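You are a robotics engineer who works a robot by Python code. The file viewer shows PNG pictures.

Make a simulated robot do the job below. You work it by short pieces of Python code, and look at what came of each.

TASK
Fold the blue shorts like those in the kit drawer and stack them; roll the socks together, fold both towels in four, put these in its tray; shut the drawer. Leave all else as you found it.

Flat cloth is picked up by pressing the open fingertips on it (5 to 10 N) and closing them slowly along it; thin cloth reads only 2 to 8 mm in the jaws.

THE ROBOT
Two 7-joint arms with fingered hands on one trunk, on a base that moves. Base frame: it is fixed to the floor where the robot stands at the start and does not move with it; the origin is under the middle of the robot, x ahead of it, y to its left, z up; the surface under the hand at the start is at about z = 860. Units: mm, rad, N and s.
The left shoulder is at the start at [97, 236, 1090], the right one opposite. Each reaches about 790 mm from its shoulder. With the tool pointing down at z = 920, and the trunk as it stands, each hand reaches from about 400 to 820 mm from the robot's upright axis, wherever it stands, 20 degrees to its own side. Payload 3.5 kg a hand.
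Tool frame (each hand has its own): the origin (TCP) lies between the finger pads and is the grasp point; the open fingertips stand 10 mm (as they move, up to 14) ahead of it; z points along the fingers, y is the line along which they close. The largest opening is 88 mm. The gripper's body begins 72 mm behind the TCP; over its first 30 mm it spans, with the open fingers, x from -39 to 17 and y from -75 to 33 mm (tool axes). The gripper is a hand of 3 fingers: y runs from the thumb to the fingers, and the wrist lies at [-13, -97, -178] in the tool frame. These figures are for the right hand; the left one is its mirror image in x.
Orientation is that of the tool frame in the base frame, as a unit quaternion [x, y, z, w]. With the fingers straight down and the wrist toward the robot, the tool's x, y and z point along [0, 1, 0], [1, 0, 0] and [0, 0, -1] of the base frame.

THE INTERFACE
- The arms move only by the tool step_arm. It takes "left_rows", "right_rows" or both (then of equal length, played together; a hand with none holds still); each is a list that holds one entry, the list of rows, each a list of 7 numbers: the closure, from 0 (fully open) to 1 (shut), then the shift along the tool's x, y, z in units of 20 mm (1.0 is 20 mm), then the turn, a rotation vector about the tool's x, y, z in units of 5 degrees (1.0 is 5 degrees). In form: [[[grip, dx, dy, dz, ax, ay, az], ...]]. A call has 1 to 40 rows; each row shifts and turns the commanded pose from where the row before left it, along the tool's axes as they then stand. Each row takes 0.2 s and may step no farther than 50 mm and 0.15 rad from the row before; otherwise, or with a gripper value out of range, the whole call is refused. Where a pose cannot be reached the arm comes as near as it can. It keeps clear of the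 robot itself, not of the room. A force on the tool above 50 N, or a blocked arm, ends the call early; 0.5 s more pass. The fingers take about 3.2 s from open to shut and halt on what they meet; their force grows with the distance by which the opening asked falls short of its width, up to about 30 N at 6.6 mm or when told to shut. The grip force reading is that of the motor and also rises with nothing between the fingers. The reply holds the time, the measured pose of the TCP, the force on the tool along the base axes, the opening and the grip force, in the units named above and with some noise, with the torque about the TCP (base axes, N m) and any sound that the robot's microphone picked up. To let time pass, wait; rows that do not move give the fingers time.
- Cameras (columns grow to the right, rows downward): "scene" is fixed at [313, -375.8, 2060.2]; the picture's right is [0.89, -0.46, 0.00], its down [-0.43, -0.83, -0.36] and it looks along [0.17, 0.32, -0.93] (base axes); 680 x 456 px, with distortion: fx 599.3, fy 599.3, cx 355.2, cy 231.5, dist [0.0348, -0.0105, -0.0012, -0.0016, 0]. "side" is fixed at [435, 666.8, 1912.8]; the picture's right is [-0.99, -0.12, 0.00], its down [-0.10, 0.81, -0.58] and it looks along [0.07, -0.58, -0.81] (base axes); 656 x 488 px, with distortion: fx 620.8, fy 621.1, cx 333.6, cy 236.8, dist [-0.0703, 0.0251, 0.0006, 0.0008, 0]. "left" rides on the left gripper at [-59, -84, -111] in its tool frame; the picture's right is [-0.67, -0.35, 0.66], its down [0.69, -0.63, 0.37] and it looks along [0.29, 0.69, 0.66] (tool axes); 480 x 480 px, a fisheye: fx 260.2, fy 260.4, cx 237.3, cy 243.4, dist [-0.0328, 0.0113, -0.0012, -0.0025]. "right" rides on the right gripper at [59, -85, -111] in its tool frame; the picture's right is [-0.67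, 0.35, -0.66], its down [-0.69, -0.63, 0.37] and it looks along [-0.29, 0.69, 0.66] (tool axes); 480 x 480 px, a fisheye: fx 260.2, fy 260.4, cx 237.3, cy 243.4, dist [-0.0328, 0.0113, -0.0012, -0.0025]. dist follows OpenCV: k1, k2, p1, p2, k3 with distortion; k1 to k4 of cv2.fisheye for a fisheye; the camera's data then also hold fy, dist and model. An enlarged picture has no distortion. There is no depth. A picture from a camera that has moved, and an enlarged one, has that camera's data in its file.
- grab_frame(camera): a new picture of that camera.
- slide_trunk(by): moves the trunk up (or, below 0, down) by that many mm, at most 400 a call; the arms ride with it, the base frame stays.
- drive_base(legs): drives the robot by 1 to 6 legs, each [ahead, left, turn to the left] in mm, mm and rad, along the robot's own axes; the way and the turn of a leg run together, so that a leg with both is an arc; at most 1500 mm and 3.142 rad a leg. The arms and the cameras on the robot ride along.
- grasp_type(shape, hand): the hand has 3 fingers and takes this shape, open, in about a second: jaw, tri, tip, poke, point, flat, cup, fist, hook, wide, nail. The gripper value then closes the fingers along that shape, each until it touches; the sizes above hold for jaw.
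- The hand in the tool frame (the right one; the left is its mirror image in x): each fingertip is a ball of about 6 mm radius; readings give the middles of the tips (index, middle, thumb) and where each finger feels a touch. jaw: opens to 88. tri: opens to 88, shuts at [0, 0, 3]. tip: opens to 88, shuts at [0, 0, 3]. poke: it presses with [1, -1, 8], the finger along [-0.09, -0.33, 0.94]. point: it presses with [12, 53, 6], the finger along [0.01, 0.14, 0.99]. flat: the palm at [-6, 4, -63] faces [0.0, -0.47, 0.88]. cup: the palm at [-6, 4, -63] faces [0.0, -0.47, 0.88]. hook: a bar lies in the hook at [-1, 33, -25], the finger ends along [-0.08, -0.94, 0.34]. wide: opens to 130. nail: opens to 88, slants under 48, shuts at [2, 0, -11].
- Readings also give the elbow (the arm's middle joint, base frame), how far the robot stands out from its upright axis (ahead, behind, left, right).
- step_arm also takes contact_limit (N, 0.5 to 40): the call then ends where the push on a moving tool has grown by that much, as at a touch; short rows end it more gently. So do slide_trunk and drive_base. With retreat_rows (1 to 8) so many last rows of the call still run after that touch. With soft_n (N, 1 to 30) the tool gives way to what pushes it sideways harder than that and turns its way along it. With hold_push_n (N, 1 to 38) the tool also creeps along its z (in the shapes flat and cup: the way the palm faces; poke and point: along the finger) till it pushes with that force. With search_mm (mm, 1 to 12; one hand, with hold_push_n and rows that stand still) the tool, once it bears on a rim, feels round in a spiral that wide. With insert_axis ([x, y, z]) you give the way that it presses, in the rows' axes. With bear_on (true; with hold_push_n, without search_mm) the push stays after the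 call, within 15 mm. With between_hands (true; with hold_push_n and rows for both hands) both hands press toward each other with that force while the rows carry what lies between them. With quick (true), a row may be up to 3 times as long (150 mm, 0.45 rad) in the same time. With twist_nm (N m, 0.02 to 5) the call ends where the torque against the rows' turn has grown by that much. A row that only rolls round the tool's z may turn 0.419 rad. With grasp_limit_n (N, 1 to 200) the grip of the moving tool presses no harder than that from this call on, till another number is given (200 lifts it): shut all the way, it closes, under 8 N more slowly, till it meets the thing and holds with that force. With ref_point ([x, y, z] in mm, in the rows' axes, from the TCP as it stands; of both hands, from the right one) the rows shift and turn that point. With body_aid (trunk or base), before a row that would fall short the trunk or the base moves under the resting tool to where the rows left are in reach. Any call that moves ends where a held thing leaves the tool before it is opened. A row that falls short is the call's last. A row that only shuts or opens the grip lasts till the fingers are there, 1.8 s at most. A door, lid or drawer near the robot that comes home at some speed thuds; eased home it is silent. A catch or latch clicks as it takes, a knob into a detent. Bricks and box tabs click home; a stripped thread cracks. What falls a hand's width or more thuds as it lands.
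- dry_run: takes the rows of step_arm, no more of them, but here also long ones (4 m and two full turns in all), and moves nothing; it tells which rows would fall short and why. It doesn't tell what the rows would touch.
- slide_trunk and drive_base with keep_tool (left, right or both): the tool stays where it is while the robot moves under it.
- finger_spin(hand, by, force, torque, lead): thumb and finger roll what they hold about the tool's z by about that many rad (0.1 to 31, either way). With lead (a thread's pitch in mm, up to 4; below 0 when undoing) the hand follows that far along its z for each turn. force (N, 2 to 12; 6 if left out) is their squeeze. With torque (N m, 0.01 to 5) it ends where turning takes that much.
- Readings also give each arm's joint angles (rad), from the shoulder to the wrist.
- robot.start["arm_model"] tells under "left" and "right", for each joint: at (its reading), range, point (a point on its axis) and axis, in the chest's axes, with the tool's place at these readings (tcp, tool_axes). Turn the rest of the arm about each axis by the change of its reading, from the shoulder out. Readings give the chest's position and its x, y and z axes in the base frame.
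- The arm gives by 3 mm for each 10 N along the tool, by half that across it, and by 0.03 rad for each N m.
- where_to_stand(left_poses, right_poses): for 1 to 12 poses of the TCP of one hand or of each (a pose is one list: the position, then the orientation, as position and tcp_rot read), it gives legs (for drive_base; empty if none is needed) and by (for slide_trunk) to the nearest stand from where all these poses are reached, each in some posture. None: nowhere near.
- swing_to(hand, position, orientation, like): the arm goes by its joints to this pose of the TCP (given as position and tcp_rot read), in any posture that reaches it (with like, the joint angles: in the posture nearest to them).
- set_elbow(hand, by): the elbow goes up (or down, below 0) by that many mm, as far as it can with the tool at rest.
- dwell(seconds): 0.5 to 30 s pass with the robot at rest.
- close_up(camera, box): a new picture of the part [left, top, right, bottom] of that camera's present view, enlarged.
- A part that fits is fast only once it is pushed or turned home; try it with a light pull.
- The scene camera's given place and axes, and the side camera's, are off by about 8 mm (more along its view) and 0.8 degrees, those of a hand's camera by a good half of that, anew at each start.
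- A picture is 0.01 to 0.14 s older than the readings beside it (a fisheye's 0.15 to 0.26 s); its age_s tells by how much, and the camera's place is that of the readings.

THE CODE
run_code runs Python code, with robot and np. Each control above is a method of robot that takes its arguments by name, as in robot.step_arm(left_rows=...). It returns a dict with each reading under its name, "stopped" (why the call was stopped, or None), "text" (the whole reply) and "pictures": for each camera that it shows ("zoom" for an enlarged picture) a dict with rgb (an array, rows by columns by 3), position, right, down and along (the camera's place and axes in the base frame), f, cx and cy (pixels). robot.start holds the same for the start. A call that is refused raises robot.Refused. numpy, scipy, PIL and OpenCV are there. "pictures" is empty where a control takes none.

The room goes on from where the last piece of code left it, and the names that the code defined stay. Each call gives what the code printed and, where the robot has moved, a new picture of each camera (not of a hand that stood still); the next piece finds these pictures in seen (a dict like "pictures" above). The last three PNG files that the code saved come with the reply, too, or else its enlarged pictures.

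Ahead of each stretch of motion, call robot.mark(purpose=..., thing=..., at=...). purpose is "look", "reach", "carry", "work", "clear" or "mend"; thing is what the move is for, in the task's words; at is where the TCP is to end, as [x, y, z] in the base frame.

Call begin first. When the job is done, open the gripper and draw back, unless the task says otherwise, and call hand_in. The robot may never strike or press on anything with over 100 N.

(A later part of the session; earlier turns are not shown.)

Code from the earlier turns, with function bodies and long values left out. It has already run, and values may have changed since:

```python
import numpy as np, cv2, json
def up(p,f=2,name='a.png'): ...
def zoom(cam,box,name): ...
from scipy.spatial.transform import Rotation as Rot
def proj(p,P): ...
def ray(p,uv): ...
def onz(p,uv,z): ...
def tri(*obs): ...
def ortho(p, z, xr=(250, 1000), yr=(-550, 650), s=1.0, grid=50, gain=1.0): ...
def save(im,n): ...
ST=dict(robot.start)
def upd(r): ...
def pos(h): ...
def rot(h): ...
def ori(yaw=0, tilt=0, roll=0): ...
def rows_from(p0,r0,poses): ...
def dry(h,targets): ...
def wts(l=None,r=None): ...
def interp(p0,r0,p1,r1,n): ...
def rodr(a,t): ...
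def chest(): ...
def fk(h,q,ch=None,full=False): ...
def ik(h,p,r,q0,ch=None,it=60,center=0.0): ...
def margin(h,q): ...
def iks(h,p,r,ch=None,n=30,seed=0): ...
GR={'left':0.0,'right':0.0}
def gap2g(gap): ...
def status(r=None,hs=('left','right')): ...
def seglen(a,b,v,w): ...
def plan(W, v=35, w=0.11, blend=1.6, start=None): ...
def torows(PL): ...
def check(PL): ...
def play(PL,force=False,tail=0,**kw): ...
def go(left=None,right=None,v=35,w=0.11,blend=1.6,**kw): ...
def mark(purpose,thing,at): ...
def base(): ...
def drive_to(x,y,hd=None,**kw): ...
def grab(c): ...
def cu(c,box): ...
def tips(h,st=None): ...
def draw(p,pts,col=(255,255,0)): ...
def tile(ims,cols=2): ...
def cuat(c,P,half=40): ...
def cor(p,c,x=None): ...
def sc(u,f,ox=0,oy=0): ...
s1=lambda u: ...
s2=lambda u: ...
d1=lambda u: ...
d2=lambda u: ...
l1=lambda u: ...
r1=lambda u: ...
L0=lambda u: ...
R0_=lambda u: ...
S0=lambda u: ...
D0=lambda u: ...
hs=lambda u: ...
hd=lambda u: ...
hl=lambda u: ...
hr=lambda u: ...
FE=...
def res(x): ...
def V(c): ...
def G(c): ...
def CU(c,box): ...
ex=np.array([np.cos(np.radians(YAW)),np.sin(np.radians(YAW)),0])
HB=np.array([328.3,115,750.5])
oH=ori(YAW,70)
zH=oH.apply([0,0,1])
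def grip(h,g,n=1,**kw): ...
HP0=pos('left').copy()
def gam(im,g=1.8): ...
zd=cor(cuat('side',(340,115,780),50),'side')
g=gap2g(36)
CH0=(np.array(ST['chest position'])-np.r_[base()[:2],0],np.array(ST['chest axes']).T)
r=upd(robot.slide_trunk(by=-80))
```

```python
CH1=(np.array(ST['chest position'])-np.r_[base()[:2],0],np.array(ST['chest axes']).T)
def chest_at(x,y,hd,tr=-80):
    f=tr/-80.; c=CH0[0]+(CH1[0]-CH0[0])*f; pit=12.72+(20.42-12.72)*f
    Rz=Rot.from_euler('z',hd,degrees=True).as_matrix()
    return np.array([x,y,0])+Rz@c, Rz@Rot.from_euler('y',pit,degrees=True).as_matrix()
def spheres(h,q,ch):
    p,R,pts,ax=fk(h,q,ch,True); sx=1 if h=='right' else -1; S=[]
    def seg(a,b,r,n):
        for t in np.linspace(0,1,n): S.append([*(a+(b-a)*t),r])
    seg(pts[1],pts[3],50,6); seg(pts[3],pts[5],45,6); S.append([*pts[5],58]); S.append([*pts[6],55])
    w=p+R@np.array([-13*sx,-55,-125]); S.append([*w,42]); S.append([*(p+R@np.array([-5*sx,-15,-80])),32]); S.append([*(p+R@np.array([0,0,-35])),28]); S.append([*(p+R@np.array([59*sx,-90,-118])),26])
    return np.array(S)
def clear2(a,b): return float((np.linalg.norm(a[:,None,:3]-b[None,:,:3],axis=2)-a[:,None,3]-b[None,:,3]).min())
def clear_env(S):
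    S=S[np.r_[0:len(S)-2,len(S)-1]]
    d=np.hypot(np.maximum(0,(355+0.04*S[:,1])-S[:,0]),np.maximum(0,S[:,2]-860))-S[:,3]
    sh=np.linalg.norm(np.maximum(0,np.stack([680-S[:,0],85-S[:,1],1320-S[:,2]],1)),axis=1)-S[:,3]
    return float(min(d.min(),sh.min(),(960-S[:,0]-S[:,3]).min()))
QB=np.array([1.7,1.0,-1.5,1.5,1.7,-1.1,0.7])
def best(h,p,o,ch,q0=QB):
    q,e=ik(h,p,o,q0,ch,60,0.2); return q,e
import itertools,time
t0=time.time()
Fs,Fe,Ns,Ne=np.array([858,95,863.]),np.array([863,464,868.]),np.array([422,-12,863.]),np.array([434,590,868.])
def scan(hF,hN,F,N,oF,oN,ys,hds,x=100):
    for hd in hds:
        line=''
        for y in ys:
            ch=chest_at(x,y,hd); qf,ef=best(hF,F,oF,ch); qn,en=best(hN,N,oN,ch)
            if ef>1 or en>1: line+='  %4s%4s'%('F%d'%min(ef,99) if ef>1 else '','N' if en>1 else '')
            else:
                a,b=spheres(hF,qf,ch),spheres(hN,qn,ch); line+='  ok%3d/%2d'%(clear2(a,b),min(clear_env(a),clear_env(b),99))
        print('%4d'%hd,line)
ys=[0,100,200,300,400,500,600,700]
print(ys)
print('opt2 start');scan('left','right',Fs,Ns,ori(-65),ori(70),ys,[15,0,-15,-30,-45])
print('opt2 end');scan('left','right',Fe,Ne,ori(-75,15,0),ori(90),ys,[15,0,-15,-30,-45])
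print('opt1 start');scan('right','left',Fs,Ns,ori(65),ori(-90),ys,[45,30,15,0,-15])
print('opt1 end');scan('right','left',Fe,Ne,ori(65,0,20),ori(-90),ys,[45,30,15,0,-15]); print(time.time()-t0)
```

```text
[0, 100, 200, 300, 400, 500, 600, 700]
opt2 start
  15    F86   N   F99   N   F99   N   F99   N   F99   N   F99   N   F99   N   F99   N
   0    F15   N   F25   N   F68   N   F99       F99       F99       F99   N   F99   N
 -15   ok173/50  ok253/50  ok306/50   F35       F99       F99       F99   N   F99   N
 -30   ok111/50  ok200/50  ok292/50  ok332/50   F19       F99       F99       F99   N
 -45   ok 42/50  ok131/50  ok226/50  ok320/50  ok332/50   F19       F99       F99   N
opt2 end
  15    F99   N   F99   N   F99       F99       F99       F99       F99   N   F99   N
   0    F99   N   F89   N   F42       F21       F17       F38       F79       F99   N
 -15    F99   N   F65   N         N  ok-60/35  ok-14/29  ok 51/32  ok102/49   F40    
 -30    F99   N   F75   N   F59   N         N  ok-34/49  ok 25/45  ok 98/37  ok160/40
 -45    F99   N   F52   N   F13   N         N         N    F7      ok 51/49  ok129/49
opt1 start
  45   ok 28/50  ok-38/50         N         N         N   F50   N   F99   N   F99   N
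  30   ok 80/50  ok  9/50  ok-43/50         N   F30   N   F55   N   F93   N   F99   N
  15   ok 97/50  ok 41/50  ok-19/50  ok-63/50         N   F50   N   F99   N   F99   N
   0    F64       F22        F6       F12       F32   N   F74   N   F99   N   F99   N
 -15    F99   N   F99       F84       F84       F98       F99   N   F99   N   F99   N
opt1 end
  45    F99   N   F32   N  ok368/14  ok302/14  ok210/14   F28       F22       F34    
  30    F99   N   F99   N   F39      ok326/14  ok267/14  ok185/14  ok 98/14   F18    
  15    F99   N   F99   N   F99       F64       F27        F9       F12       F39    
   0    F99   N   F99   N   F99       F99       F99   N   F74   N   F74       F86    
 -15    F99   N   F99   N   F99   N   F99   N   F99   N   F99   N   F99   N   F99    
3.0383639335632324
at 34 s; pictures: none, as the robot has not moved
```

```python
def simpath(seq,q0,verbose=False):
    # seq: list of (chest,{hand:(p,o)}) keyframes
    q={h:np.array(q0[h]) for h in q0}; out=[]
    for ch,T in seq:
        S={};row={}
        for h in T:
            q[h],e=ik(h,T[h][0],T[h][1],q[h],ch,60,0.1); S[h]=spheres(h,q[h],ch); row[h]=(round(e),round(margin(h,q[h]),2),round(q[h][3],2),round(clear_env(S[h])))
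        out.append((row,round(clear2(S['left'],S['right'])) if len(S)==2 else None))
        if verbose: print(out[-1],[q[h].round(1).tolist() for h in T])
    return out
Fs,Ns=np.array([860,99,868.]),np.array([421,-10,868.])
for (x0,y0,h0),(x1,y1,h1) in [((85,20,25),(110,330,25)),((85,0,28),(100,290,28)),((90,50,20),(110,280,35))]:
    c0,c1=chest_at(x0,y0,h0),chest_at(x1,y1,h1); print((x0,y0,h0),(x1,y1,h1))
    seq=[(c0,{'right':(Fs,ori(75)),'left':(Ns,ori(-100))}),
         (c0,{'right':((860,160,970),ori(75)),'left':((425,130,1050),ori(-95))}),
         (c1,{'right':((863,410,970),ori(75)),'left':((430,440,1050),ori(-90,10))}),
         (c1,{'right':((864,465,878),ori(75,0,10)),'left':((434,590,878),ori(-85,25))})]
    simpath(seq,{'left':ST['left_joint angles'],'right':QB},True)
print(ori(90,0,20).apply([0,0,1]).round(2))
```

```text
(85, 20, 25) (110, 330, 25)
({'right': (0, 0.72, np.float64(0.84), 49), 'left': (0, 0.59, np.float64(1.85), 24)}, 70) [[1.7, 0.9, -0.9, 0.8, 2.1, -1.5, -0.2], [1.7, 0.2, -0.9, 1.8, 2.1, -1.6, 0.2]]
({'right': (6, 0.13, np.float64(0.17), 53), 'left': (0, 0.15, np.float64(1.8), 154)}, 130) [[2.1, 0.6, -0.5, 0.2, 1.8, -1.8, -0.3], [2.0, 0.7, -0.7, 1.8, 2.7, -1.8, 0.3]]
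({'right': (27, 0.02, np.float64(0.05), 18), 'left': (0, 0.27, np.float64(1.97), 125)}, 154) [[2.1, 0.6, -0.1, 0.1, 1.5, -1.9, -0.4], [1.9, 0.7, -0.6, 2.0, 2.6, -1.6, 0.3]]
({'right': (6, 0.02, np.float64(0.05), 14), 'left': (0, 0.27, np.float64(2.1), 49)}, 314) [[1.9, 0.5, 0.0, 0.1, 1.4, -1.8, -0.4], [1.0, 1.0, -0.3, 2.1, 2.6, -1.6, -0.3]]
(85, 0, 28) (100, 290, 28)
({'right': (0, 0.72, np.float64(0.9), 49), 'left': (287, 0.02, np.float64(2.21), 119)}, 265) [[1.6, 1.0, -0.9, 0.9, 2.1, -1.5, -0.2], [-1.1, 2.5, 1.9, 2.2, 2.0, -0.8, -0.1]]
({'right': (0, 0.27, np.float64(0.3), 49), 'left': (102, 0.02, np.float64(2.0), 221)}, 223) [[2.0, 0.7, -0.6, 0.3, 1.9, -1.8, -0.2], [-0.9, 2.5, 2.0, 2.0, 2.8, -1.3, -0.3]]
({'right': (0, 0.73, np.float64(0.76), 46), 'left': (64, 0.02, np.float64(2.02), 214)}, 241) [[1.8, 0.8, -0.4, 0.8, 1.9, -1.9, 0.0], [-0.9, 2.5, 2.0, 2.0, 2.8, -1.2, -0.4]]
({'right': (3, 0.28, np.float64(0.32), 25), 'left': (77, 0.02, np.float64(2.03), 57)}, 300) [[1.8, 0.6, -0.2, 0.3, 1.6, -1.8, -0.2], [-1.1, 2.4, 1.6, 2.0, 2.8, -0.9, -1.0]]
(90, 50, 20) (110, 280, 35)
({'right': (0, 0.73, np.float64(0.77), 49), 'left': (0, 0.56, np.float64(1.88), 10)}, 58) [[1.7, 0.8, -0.8, 0.8, 2.1, -1.5, -0.3], [1.7, 0.2, -0.9, 1.9, 2.0, -1.7, 0.4]]
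({'right': (10, 0.32, np.float64(0.35), 58), 'left': (0, 0.2, np.float64(1.89), 145)}, 136) [[2.0, 0.6, -0.3, 0.4, 1.7, -1.8, -0.2], [2.0, 0.7, -0.7, 1.9, 2.7, -1.8, 0.4]]
({'right': (0, 0.84, np.float64(1.04), 46), 'left': (0, 0.16, np.float64(1.79), 132)}, 217) [[1.6, 1.0, -0.3, 1.0, 2.0, -2.0, 0.2], [1.9, 0.6, -0.6, 1.8, 2.7, -1.8, 0.2]]
({'right': (0, 0.76, np.float64(0.8), 21), 'left': (0, 0.15, np.float64(1.82), 52)}, 347) [[1.5, 0.8, -0.2, 0.8, 1.8, -1.9, 0.1], [1.2, 0.8, -0.4, 1.8, 2.7, -1.8, -0.4]]
[-0.34  0.   -0.94]
at 34 s; pictures: none, as the robot has not moved
```

```python
pT=np.array([290,-300,1020.]); oT=ori(45,0)
qT,e=ik('right',pT,oT,QB,None,80,0.2); print(qT.round(2),e,fk('right',qT,full=True)[2].round())
q0=np.array(ST['right_joint angles'])
print([fk('right',q0+(qT-q0)*t)[0].round().tolist() for t in np.linspace(0,1,7)])
mark('reach','blue shorts',Fs)
r=upd(robot.swing_to(hand='right',position=pT.tolist(),orientation=oT.as_quat().tolist(),like=qT.tolist())); status(r)
if not r['stopped']:
    r=drive_to(80,0,np.radians(28)); status(r)
```

```text
[ 1.91  1.28 -0.93  1.68  2.24 -1.61  0.61] 1.595862386113974e-13 [[-183. -305.  982.]
 [-157. -364.  999.]
 [ -99. -431. 1018.]
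 [  54. -568. 1075.]
 [ 124. -520. 1120.]
 [ 230. -377. 1198.]
 [ 254. -354. 1154.]]
[[236.0, -232.0, 997.0], [174.0, -127.0, 1029.0], [172.0, -77.0, 1158.0], [269.0, -125.0, 1259.0], [376.0, -219.0, 1224.0], [383.0, -280.0, 1103.0], [290.0, -300.0, 1020.0]]
stopped: None | t 38.9 {}
left p [210.6, 168.8, 922.8] F [1.2, 0.4, 0.8] gap 37.1 gf 0.0 q [0.91, 1.97, -0.31, 2.37, 1.61, -1.18, 1.44] el [-123.0, 383.0, 1100.0]
right p [290.6, -300.0, 1020.1] F [0.6, 0.4, 0.9] gap 87.7 gf 0.0 q [1.9, 1.28, -0.92, 1.69, 2.25, -1.62, 0.63] el [52.0, -569.0, 1077.0]
base [-292.7, -130.9, -0.001] trunk [-88.0, 367.0]
stopped: None | t 42.0 {}
left p [396.4, 496.5, 922.3] F [-0.1, 0.2, 0.5] gap 37.1 gf 0.0 q [0.91, 1.97, -0.31, 2.37, 1.61, -1.19, 1.45] el [1.0, 533.9, 1099.1]
right p [682.3, 116.9, 1019.3] F [-0.9, -1.0, 1.6] gap 87.7 gf 0.1 q [1.9, 1.28, -0.92, 1.7, 2.25, -1.62, 0.63] el [594.0, -232.0, 1077.0]
base [87.0, 1.8, 0.473] trunk [-89.0, 366.0]
at 42 s; pictures: scene, right, left, side
```

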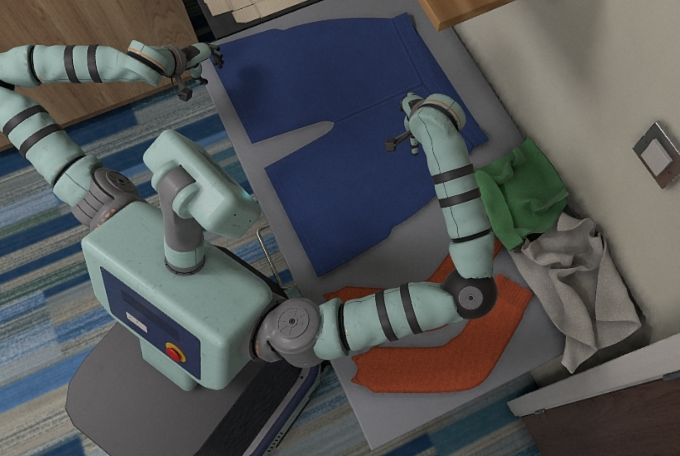

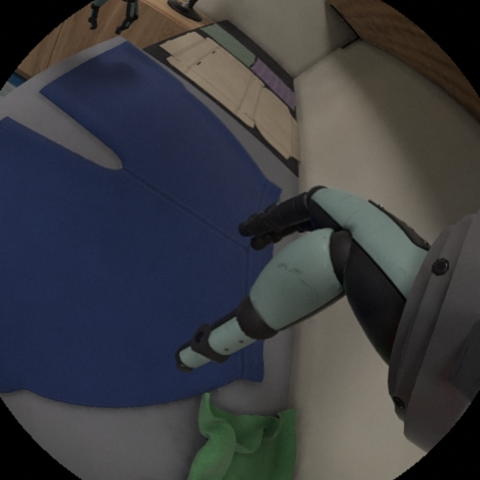

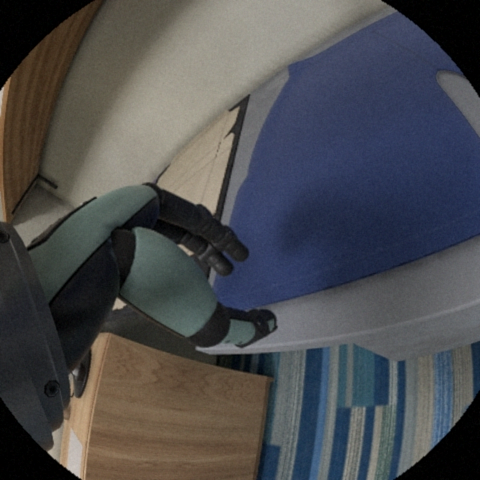

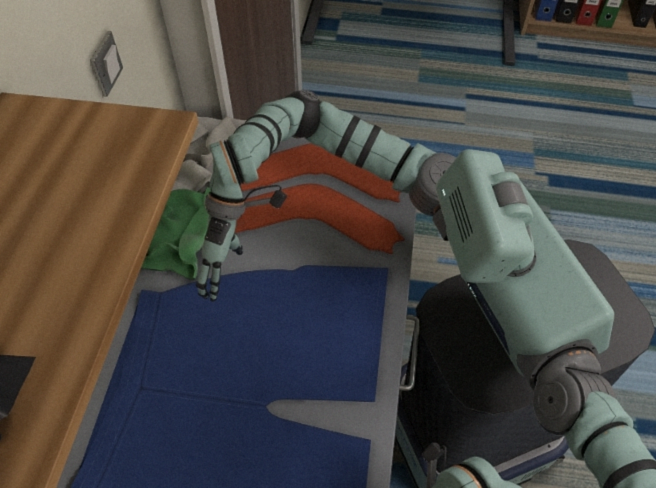

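```python
print('waist corner',onz(V('right'),(262,381),864).round(1),tri((V('right'),(262,381)),*[(cor(p,c),u) for c,p,u in FE['Rwaist'][:2]]))
def simplan(PL,every=3,verbose=True):
    q={h:np.array(ST[h+'_joint angles']) for h in('left','right')}; n=len(next(iter(PL.values()))); ch=chest(); worst=[999,999,9]
    for i in range(n):
        for h in PL: q[h],e=ik(h,PL[h][i][0],PL[h][i][1],q[h],ch,30,0.0)
        S={h:spheres(h,q[h],ch) for h in q}
        c=clear2(S['left'],S['right']); ce=min(clear_env(S[h]) for h in PL); m=min(margin(h,q[h]) for h in PL)
        worst=[min(worst[0],c),min(worst[1],ce),min(worst[2],m)]
        if verbose and (i%every==0 or i==n-1): print(i,'arms',round(c),'env',round(ce),'marg',round(m,2),{h:fk(h,q[h],ch,True)[2][3].round().tolist() for h in PL})
    return np.round(worst,2)
gP=gap2g(38)
Fs,Ns=np.array([860,97,868.]),np.array([420,-10,868.]); oF,oN=ori(80),ori(-100)
PL=plan({'left':[((470,300,960),ori(-30,5),gP),((430,20,925),ori(-95),gP),(Ns+[0,0,20],oN,gP)],
         'right':[((780,105,985),ori(76),gP),((855,97,925),oF,gP),(Fs+[0,0,20],oF,gP)]},blend=3)
print(len(PL['left']),check(PL)); print(simplan(PL))
```

```text
waist corner [886.1  85.5 864. ] (array([885.1,  82.8, 863.5]), [2.9, 2.5, 0.8])
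23 ['every row is in reach']
0 arms 371 env 82 marg 0.16 {'left': [9.0, 542.0, 1086.0], 'right': [597.0, -229.0, 1074.0]}
3 arms 370 env 93 marg 0.16 {'left': [62.0, 568.0, 1027.0], 'right': [600.0, -224.0, 1064.0]}
6 arms 347 env 93 marg 0.22 {'left': [132.0, 570.0, 1001.0], 'right': [605.0, -215.0, 1055.0]}
9 arms 317 env 92 marg 0.32 {'left': [203.0, 554.0, 990.0], 'right': [609.0, -202.0, 1047.0]}
12 arms 292 env 92 marg 0.33 {'left': [262.0, 525.0, 981.0], 'right': [612.0, -192.0, 1038.0]}
15 arms 231 env 76 marg 0.39 {'left': [320.0, 477.0, 974.0], 'right': [614.0, -179.0, 1030.0]}
18 arms 146 env 59 marg 0.52 {'left': [368.0, 409.0, 969.0], 'right': [616.0, -161.0, 1025.0]}
21 arms 79 env 35 marg 0.61 {'left': [391.0, 341.0, 945.0], 'right': [618.0, -150.0, 1007.0]}
22 arms 73 env 29 marg 0.58 {'left': [391.0, 335.0, 939.0], 'right': [618.0, -149.0, 1003.0]}
[73.08 29.42  0.15]
at 42 s; pictures: scene, side
```

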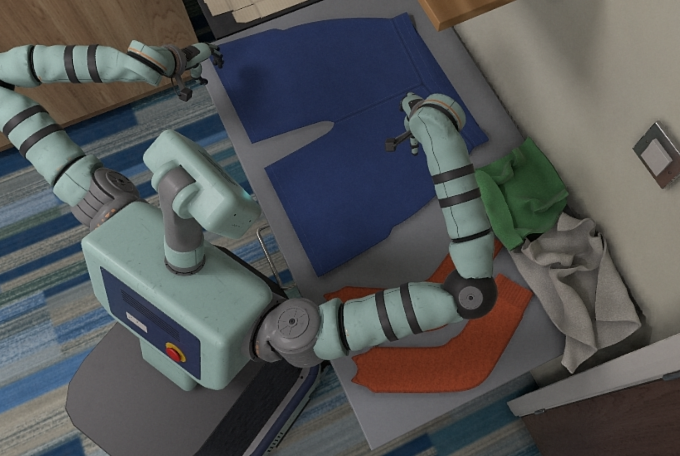

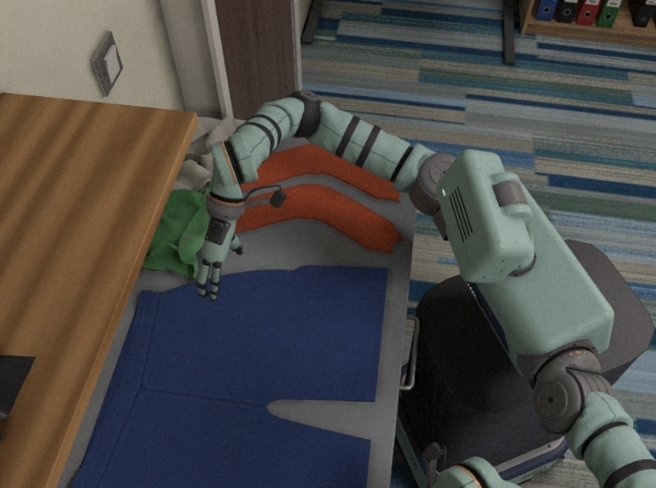

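```python
mark('reach','blue shorts',Ns)
r=play({h:PL[h][:18] for h in PL}); status(r)
if ST['left_elbow'][2]>950:
    r=play({h:PL[h][18:] for h in PL}); status(r)
```

```text
stopped: None | t 46.7 {"left joints allow a turn about the tool's z of": [0.873, -1.92], "right joints allow a turn about the tool's z of": [2.443, -0.349]}
left p [439.4, 94.5, 934.0] F [-0.8, 0.1, 1.0] gap 38.4 gf 0.1 q [1.74, 0.56, -0.75, 2.07, 2.17, -1.67, 0.53] el [352.0, 436.0, 976.0]
right p [834.4, 98.4, 941.5] F [0.0, 0.0, -0.6] gap 38.1 gf 0.0 q [1.76, 1.04, -0.85, 1.0, 2.24, -1.65, -0.05] el [614.0, -174.0, 1027.0]
base [87.0, 1.8, 0.473] trunk [-89.0, 366.0]
stopped: None | t 48.1 {"left joints allow a turn about the tool's z of": [0.873, -0.873], "right joints allow a turn about the tool's z of": [2.443, -0.175]}
left p [420.0, -10.5, 888.9] F [0.7, 1.7, 1.9] gap 38.4 gf 0.1 q [1.75, 0.19, -0.88, 1.86, 2.14, -1.69, 0.27] el [391.1, 335.0, 947.0]
right p [860.7, 97.8, 888.3] F [-0.5, -0.1, 1.9] gap 38.1 gf 0.0 q [1.7, 0.95, -0.83, 0.81, 2.2, -1.61, -0.24] el [617.0, -152.0, 1004.0]
base [87.0, 1.8, 0.473] trunk [-89.0, 366.0]
at 48 s; pictures: scene, right, left, side
```

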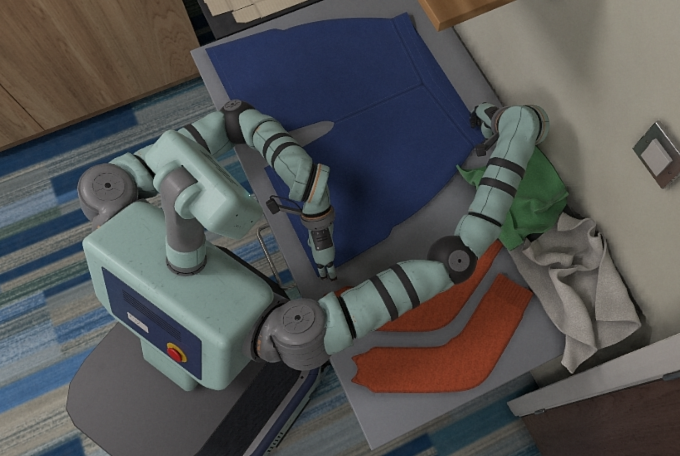

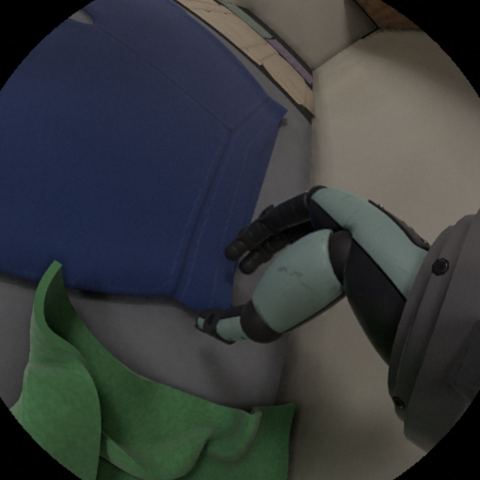

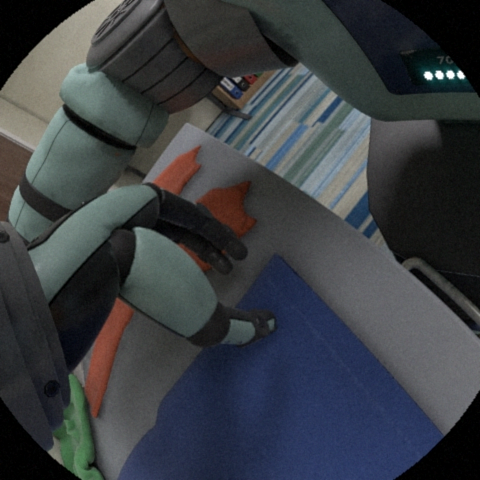

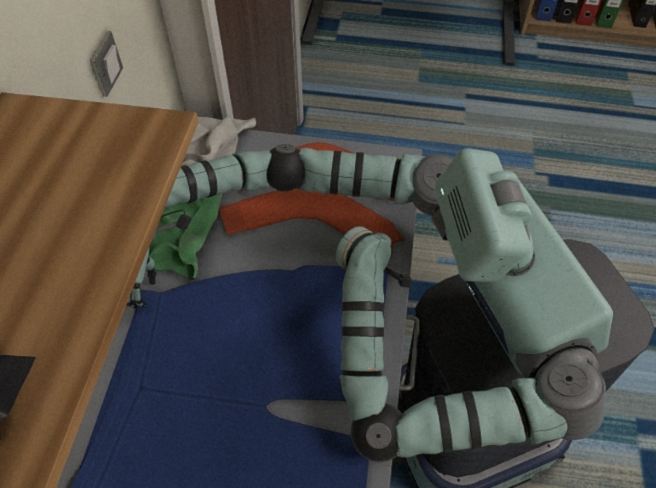

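```python
def land(h,z=862,dp=(0,0,0),box=(150,190,350,390)):
    t=tips(h)+np.array(dp); t[:,2]=z; p=CU(h,box); return cv2.resize(draw(dict(p,rgb=gam(p['rgb'],1.5)),t),None,fx=1.4,fy=1.4)
save(tile([land('left'),land('right')]),'a.png')
print(onz(V('left'),(278.5,255),863).round(1), onz(V('right'),(174,297),863).round(1))
```

```text
[399.6 -25.8 863. ] [844.   85.4 863. ]
at 48 s; pictures: a.png
```

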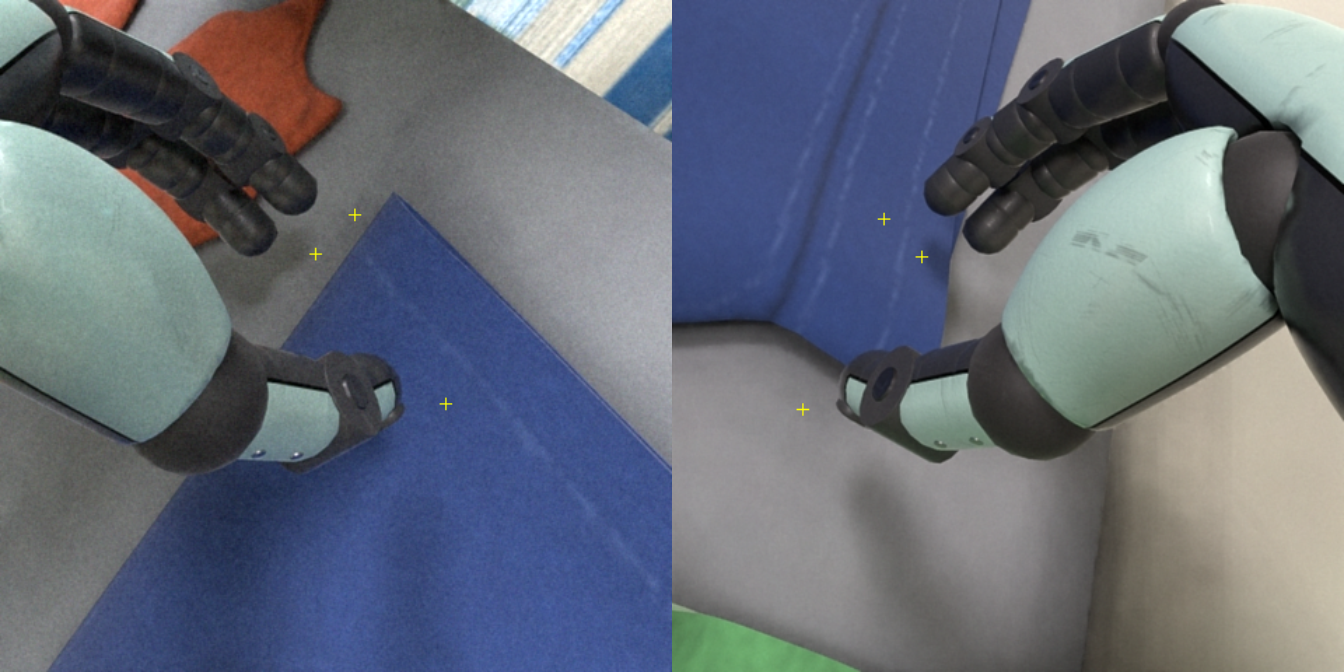

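```python
def press(hs,down=10,n=7,still=5):
    kw={h+'_rows':[[[GR[h],0,0,down/40,0,0,0]]*2+[[GR[h],0,0,0,0,0,0]]*still] for h in hs}
    return upd(robot.step_arm(**kw,hold_push_n=n))
def pinch(hs,n=7,rows=10,tail=3):
    kw={h+'_rows':[[[float(x),0,0,0,0,0,0] for x in np.linspace(GR[h],1,rows+1)[1:]]+[[1.,0,0,0,0,0,0]]*tail] for h in hs}
    r=upd(robot.step_arm(**kw,**({'hold_push_n':n} if n else {})))
    for h in hs: GR[h]=1.0
    return r
BOTH=('left','right')
mark('reach','blue shorts',Ns)
r=press(BOTH,12); status(r)
if not r['stopped'] and max(pos('left')[2],pos('right')[2])<878:
    r=pinch(BOTH); status(r); print(ST['left_fingertips'],ST['right_fingertips'])
    save(tile([cv2.resize(gam(CU(h,(170,200,330,360))['rgb'],1.5),None,fx=1.4,fy=1.4) for h in BOTH]),'a.png')
```

```text
stopped: None | t 49.7 {'left_mean force': [0.06, -0.04, 1.66], 'right_mean force': [-0.1, -0.72, 2.32], "left joints allow a turn about the tool's z of": [1.047, -0.873], "right joints allow a turn about the tool's z of": [2.443, -0.175]}
left p [419.7, -10.5, 875.7] F [-0.5, 0.4, 2.2] gap 38.4 gf 0.1 q [1.72, 0.19, -0.9, 1.87, 2.11, -1.68, 0.26] el [389.0, 336.0, 936.0]
right p [860.4, 97.8, 873.5] F [0.2, -0.8, 2.9] gap 38.1 gf 0.0 q [1.67, 0.95, -0.82, 0.83, 2.18, -1.57, -0.26] el [617.0, -155.0, 995.0]
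base [87.0, 1.8, 0.473] trunk [-89.0, 366.0]
stopped: stopped in row 12 (right hand): the held thing left the tool; the commanded pose is now the measured one | t 55.2 {'left_mean force': [0.22, -0.46, 5.56], 'right_mean force': [-0.08, -0.07, 6.38], "left joints allow a turn about the tool's z of": [1.047, -0.873], "right joints allow a turn about the tool's z of": [2.443, -0.175], 'stopped in row 12 (right hand)': 'the held thing left the tool; the commanded pose is now the measured one'}
left p [419.7, -10.4, 869.9] F [-0.9, 0.8, 0.0] gap 1.0 gf 29.9 q [1.7, 0.19, -0.92, 1.87, 2.1, -1.67, 0.25] el [388.0, 337.0, 932.0]
right p [860.1, 97.4, 872.8] F [0.2, -0.8, 5.7] gap 0.0 gf 0.1 q [1.66, 0.95, -0.82, 0.83, 2.18, -1.57, -0.26] el [616.0, -155.0, 994.0]
base [87.0, 1.8, 0.473] trunk [-88.0, 366.0]
[[-5.2, -0.6, 0.0], [9.7, -1.3, -1.8], [1.0, 9.2, -3.6]] [[4.5, 3.7, 4.5], [-8.7, 3.9, 4.1], [-0.7, -1.6, 3.0]]
at 55 s; pictures: scene, right, left, side, a.png
```

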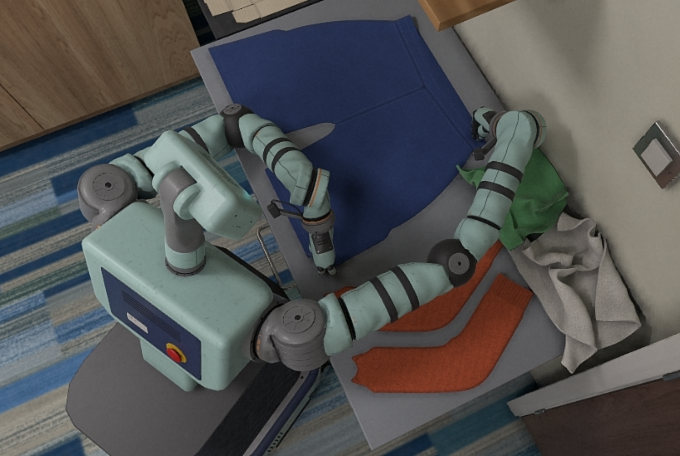

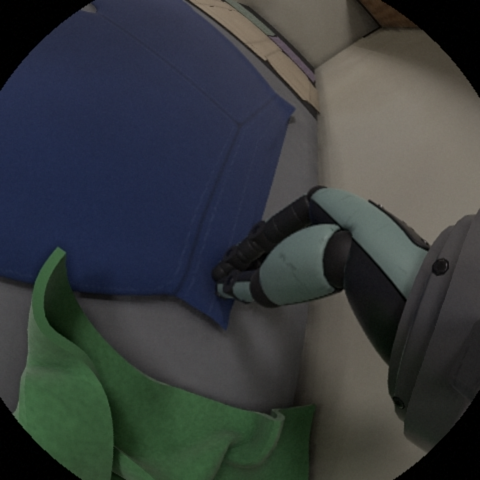

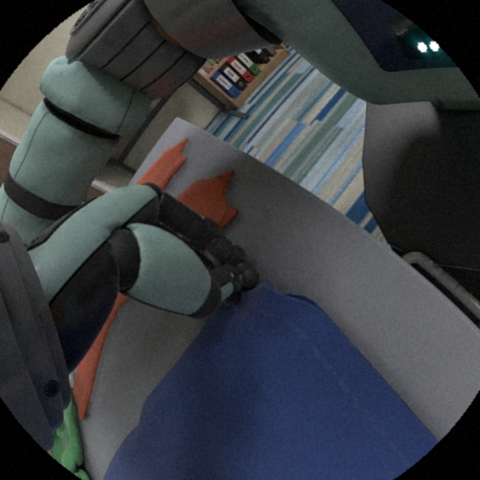

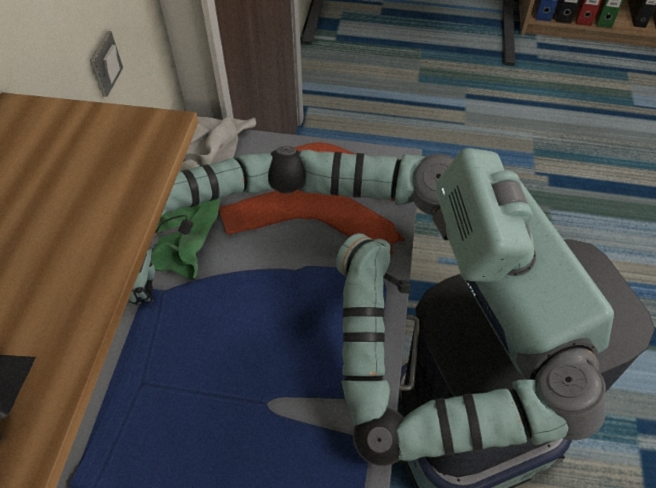

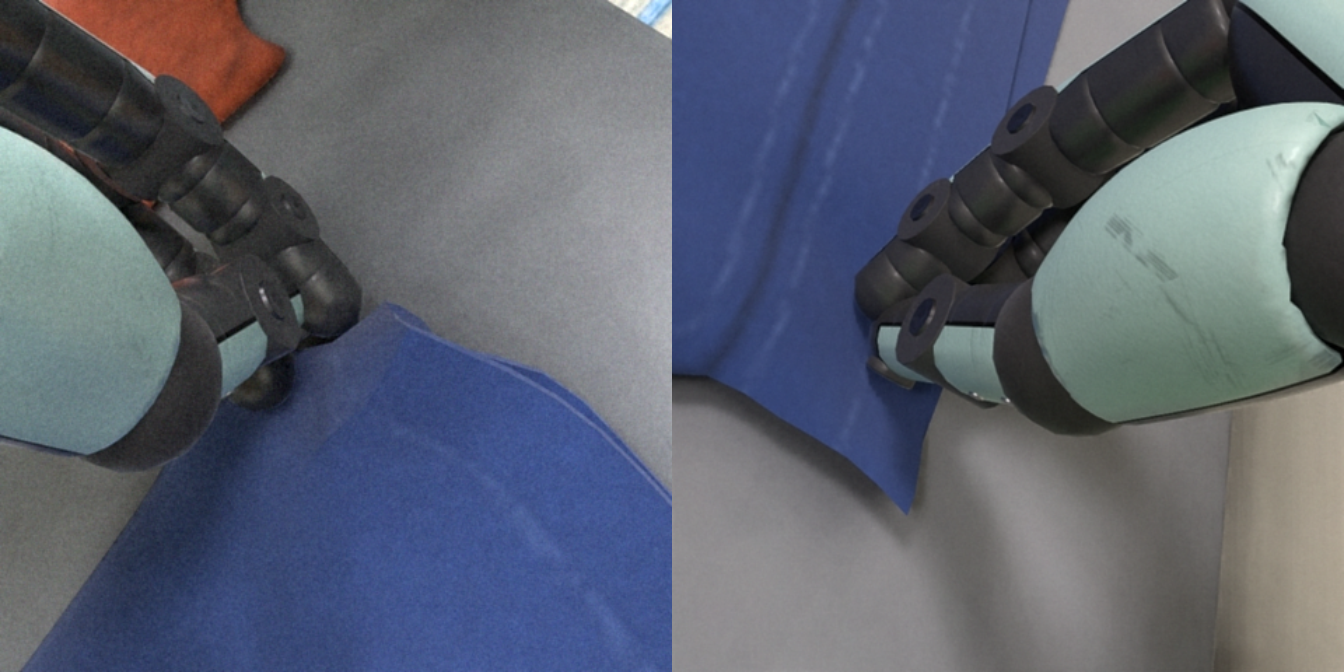

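```python
gP=gap2g(64)
mark('mend','blue shorts',[432,20,884])
r=go(left=[(pos('left')+[0,0,14],oN,0.9),((430,18,886),oN,gP)],right=[(pos('right')+[0,0,14],oF,0.9),((854,116,888),oF,gP)],v=9,tail=6); status(r)
save(tile([land('left',box=(130,170,370,410)),land('right',box=(130,170,370,410))]),'a.png')
```

```text
stopped: None | t 58.1 {'left_mean force': [-0.32, -2.52, 0.88], 'right_mean force': [-0.18, -1.72, -0.8], "left joints allow a turn about the tool's z of": [0.873, -1.222], "right joints allow a turn about the tool's z of": [2.269, -0.175]}
left p [430.3, 18.2, 885.4] F [-0.3, -2.5, 0.9] gap 63.6 gf 0.1 q [1.72, 0.27, -0.87, 1.88, 2.19, -1.7, 0.22] el [384.0, 359.0, 943.0]
right p [854.5, 116.1, 885.2] F [-0.2, -1.8, -0.9] gap 66.3 gf 0.0 q [1.7, 0.92, -0.83, 0.84, 2.16, -1.58, -0.21] el [617.0, -144.0, 1001.0]
base [87.0, 1.8, 0.473] trunk [-88.0, 366.0]
at 58 s; pictures: scene, right, left, side, a.png
```

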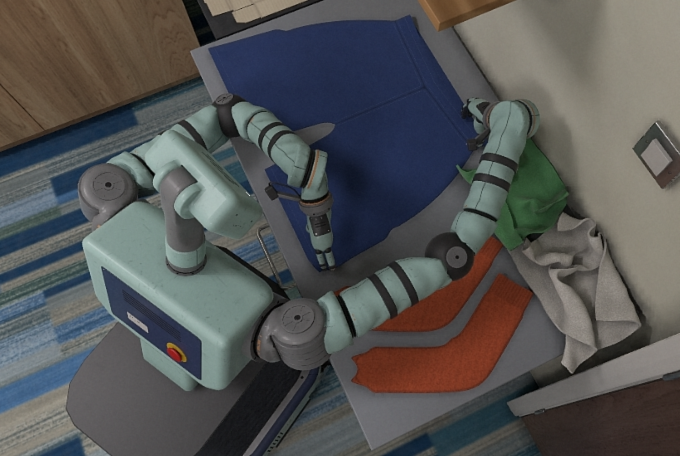

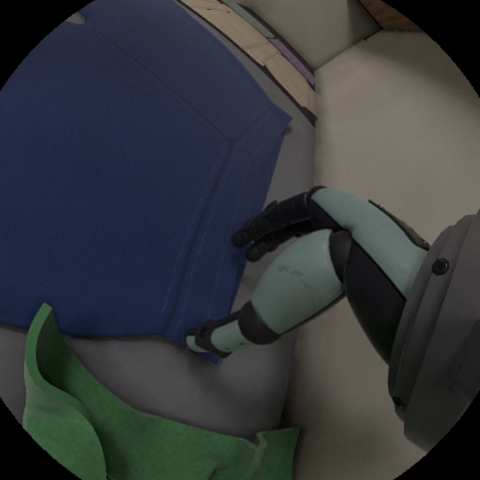

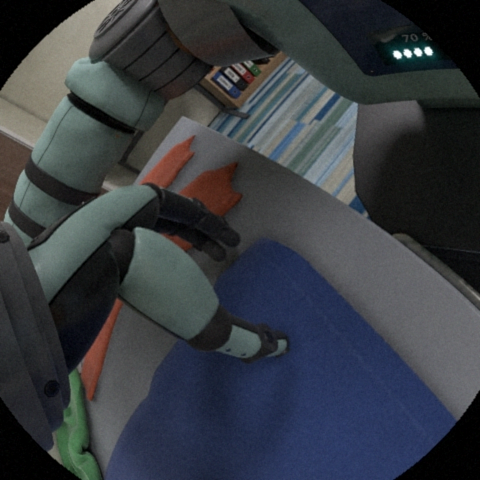

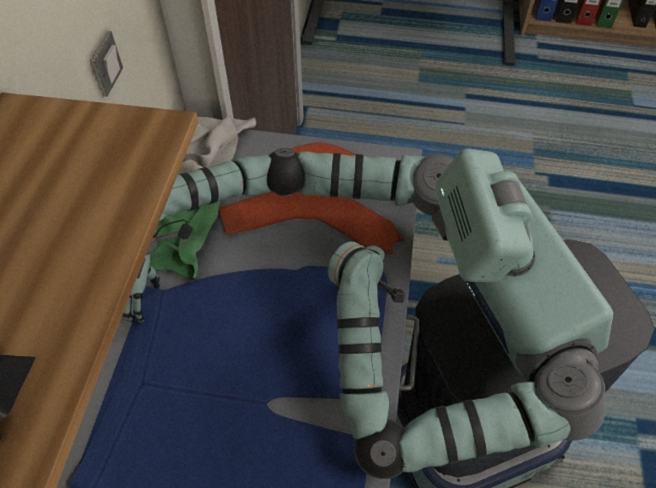

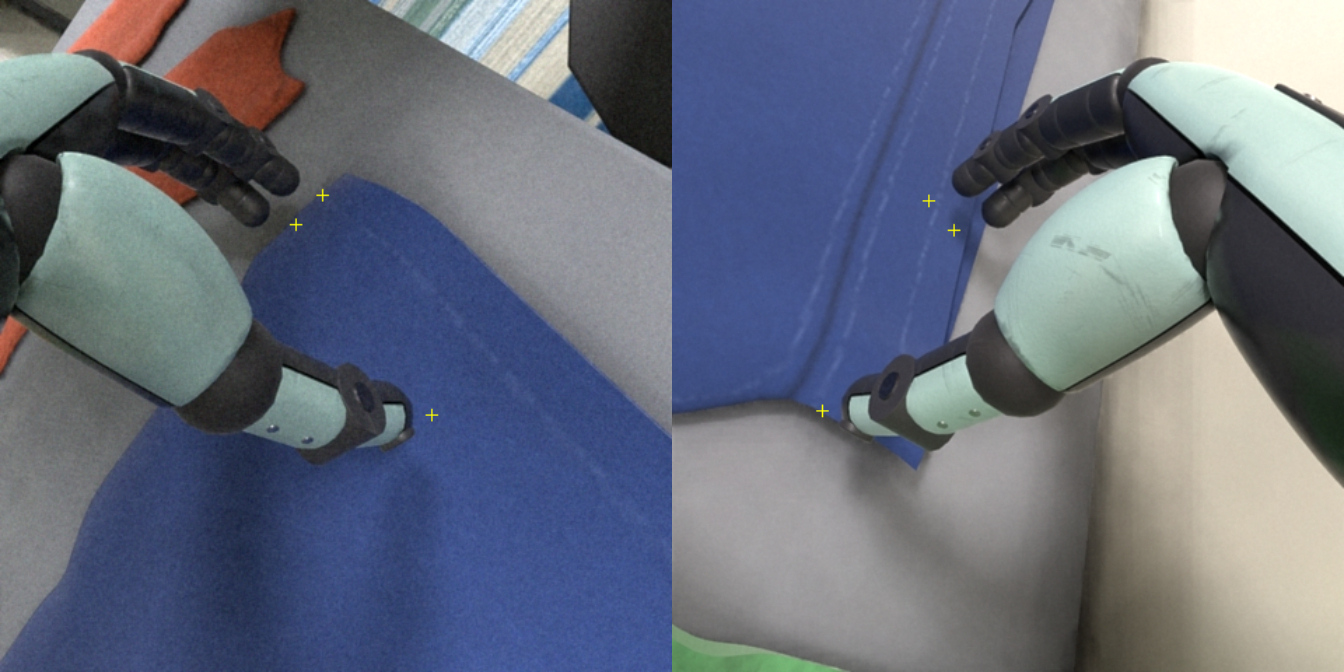

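```python
mark('reach','blue shorts',[433,34,870])
r=go(left=[((433,34,878),oN,gP)],right=[((851,129,878),oF,gP)],v=12)
r=press(BOTH,6,8,6); status(r)
r=pinch(BOTH,8,14,2); status(r); print(ST['left_fingertips'],ST['right_fingertips'])
def handviews(hs=BOTH,box=(150,180,350,380),g=1.5,n='a.png'): save(tile([cv2.resize(gam(CU(h,box)['rgb'],g),None,fx=1.4,fy=1.4) for h in hs]),n)
handviews()
```

```text
stopped: None | t 61.2 {'left_mean force': [1.27, -0.38, 6.13], 'right_mean force': [-0.64, -0.56, 7.9], "left joints allow a turn about the tool's z of": [0.873, -1.745], "right joints allow a turn about the tool's z of": [2.269, -0.175]}
left p [432.4, 33.3, 871.0] F [1.2, -0.4, 7.5] gap 63.2 gf 0.0 q [1.66, 0.3, -0.87, 1.9, 2.18, -1.7, 0.17] el [376.0, 373.0, 927.0]
right p [850.0, 130.7, 872.1] F [-0.8, -0.1, 6.7] gap 47.3 gf 1.1 q [1.68, 0.9, -0.83, 0.85, 2.13, -1.53, -0.22] el [616.0, -138.0, 992.0]
base [87.0, 1.8, 0.473] trunk [-88.0, 366.0]
stopped: None | t 70.3 {'left_mean force': [0.89, 0.23, 7.84], 'right_mean force': [-0.4, -0.26, 7.56], "left joints allow a turn about the tool's z of": [0.873, -1.745], "right joints allow a turn about the tool's z of": [2.269, -0.175]}
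left p [433.0, 33.6, 871.1] F [1.9, 0.2, 10.4] gap 5.8 gf 30.3 q [1.66, 0.3, -0.87, 1.9, 2.18, -1.7, 0.16] el [376.1, 373.0, 928.0]
right p [849.5, 130.9, 871.7] F [-1.3, 0.5, 9.3] gap 6.5 gf 30.5 q [1.68, 0.9, -0.82, 0.85, 2.12, -1.52, -0.22] el [616.0, -139.0, 991.0]
base [87.0, 1.8, 0.473] trunk [-88.0, 366.0]
[[-3.8, 7.8, 3.3], [8.7, 7.5, 1.8], [-0.9, -6.2, 0.5]] [[4.5, 8.8, 3.5], [-10.3, 8.4, 1.8], [0.9, -6.5, 1.2]]
at 70 s; pictures: scene, right, left, side, a.png
```

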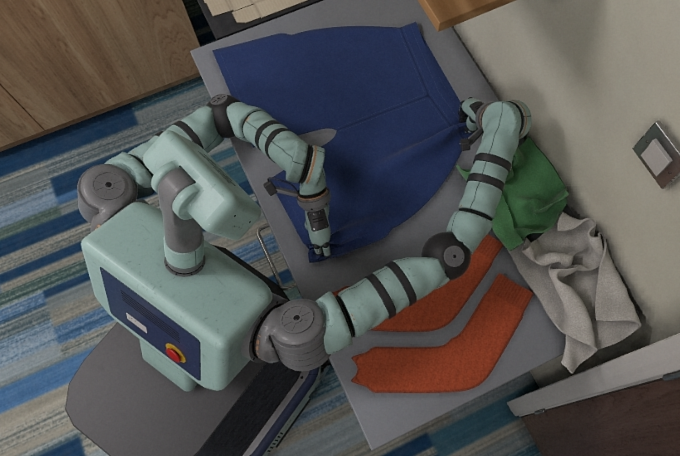

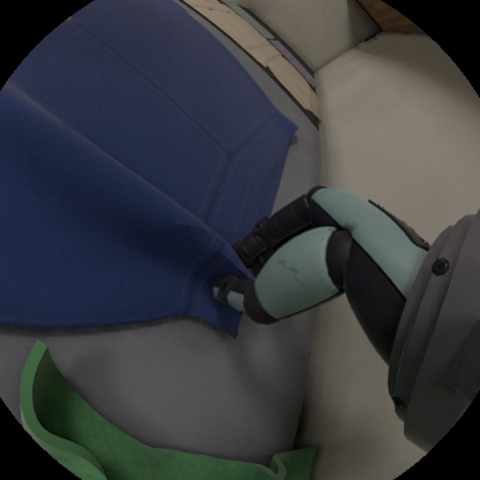

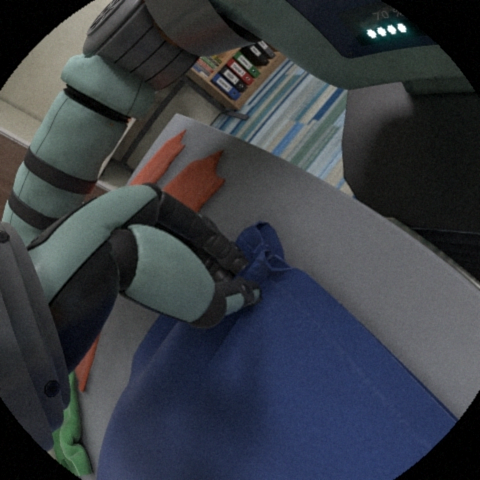

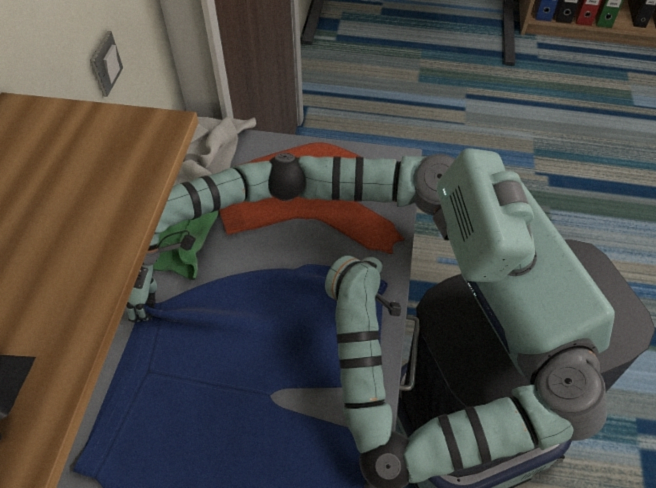

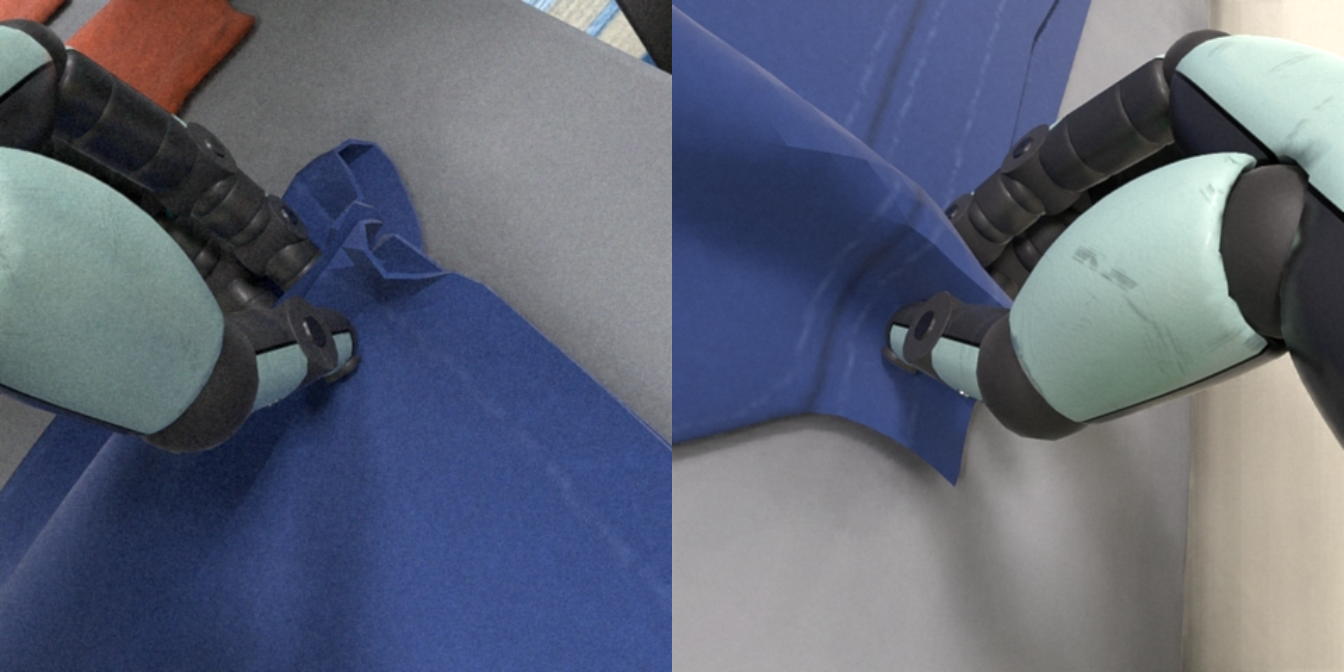

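```python
def top(box,xr,yr,z=863,cam='scene',s=1.6,gain=1.5,grid=50): return ortho(CU(cam,box),z,xr,yr,s,grid,gain)
save(top([180,0,520,290],(340,930),(-80,640)),'a.png')
```

```text
at 70 s; pictures: a.png
```

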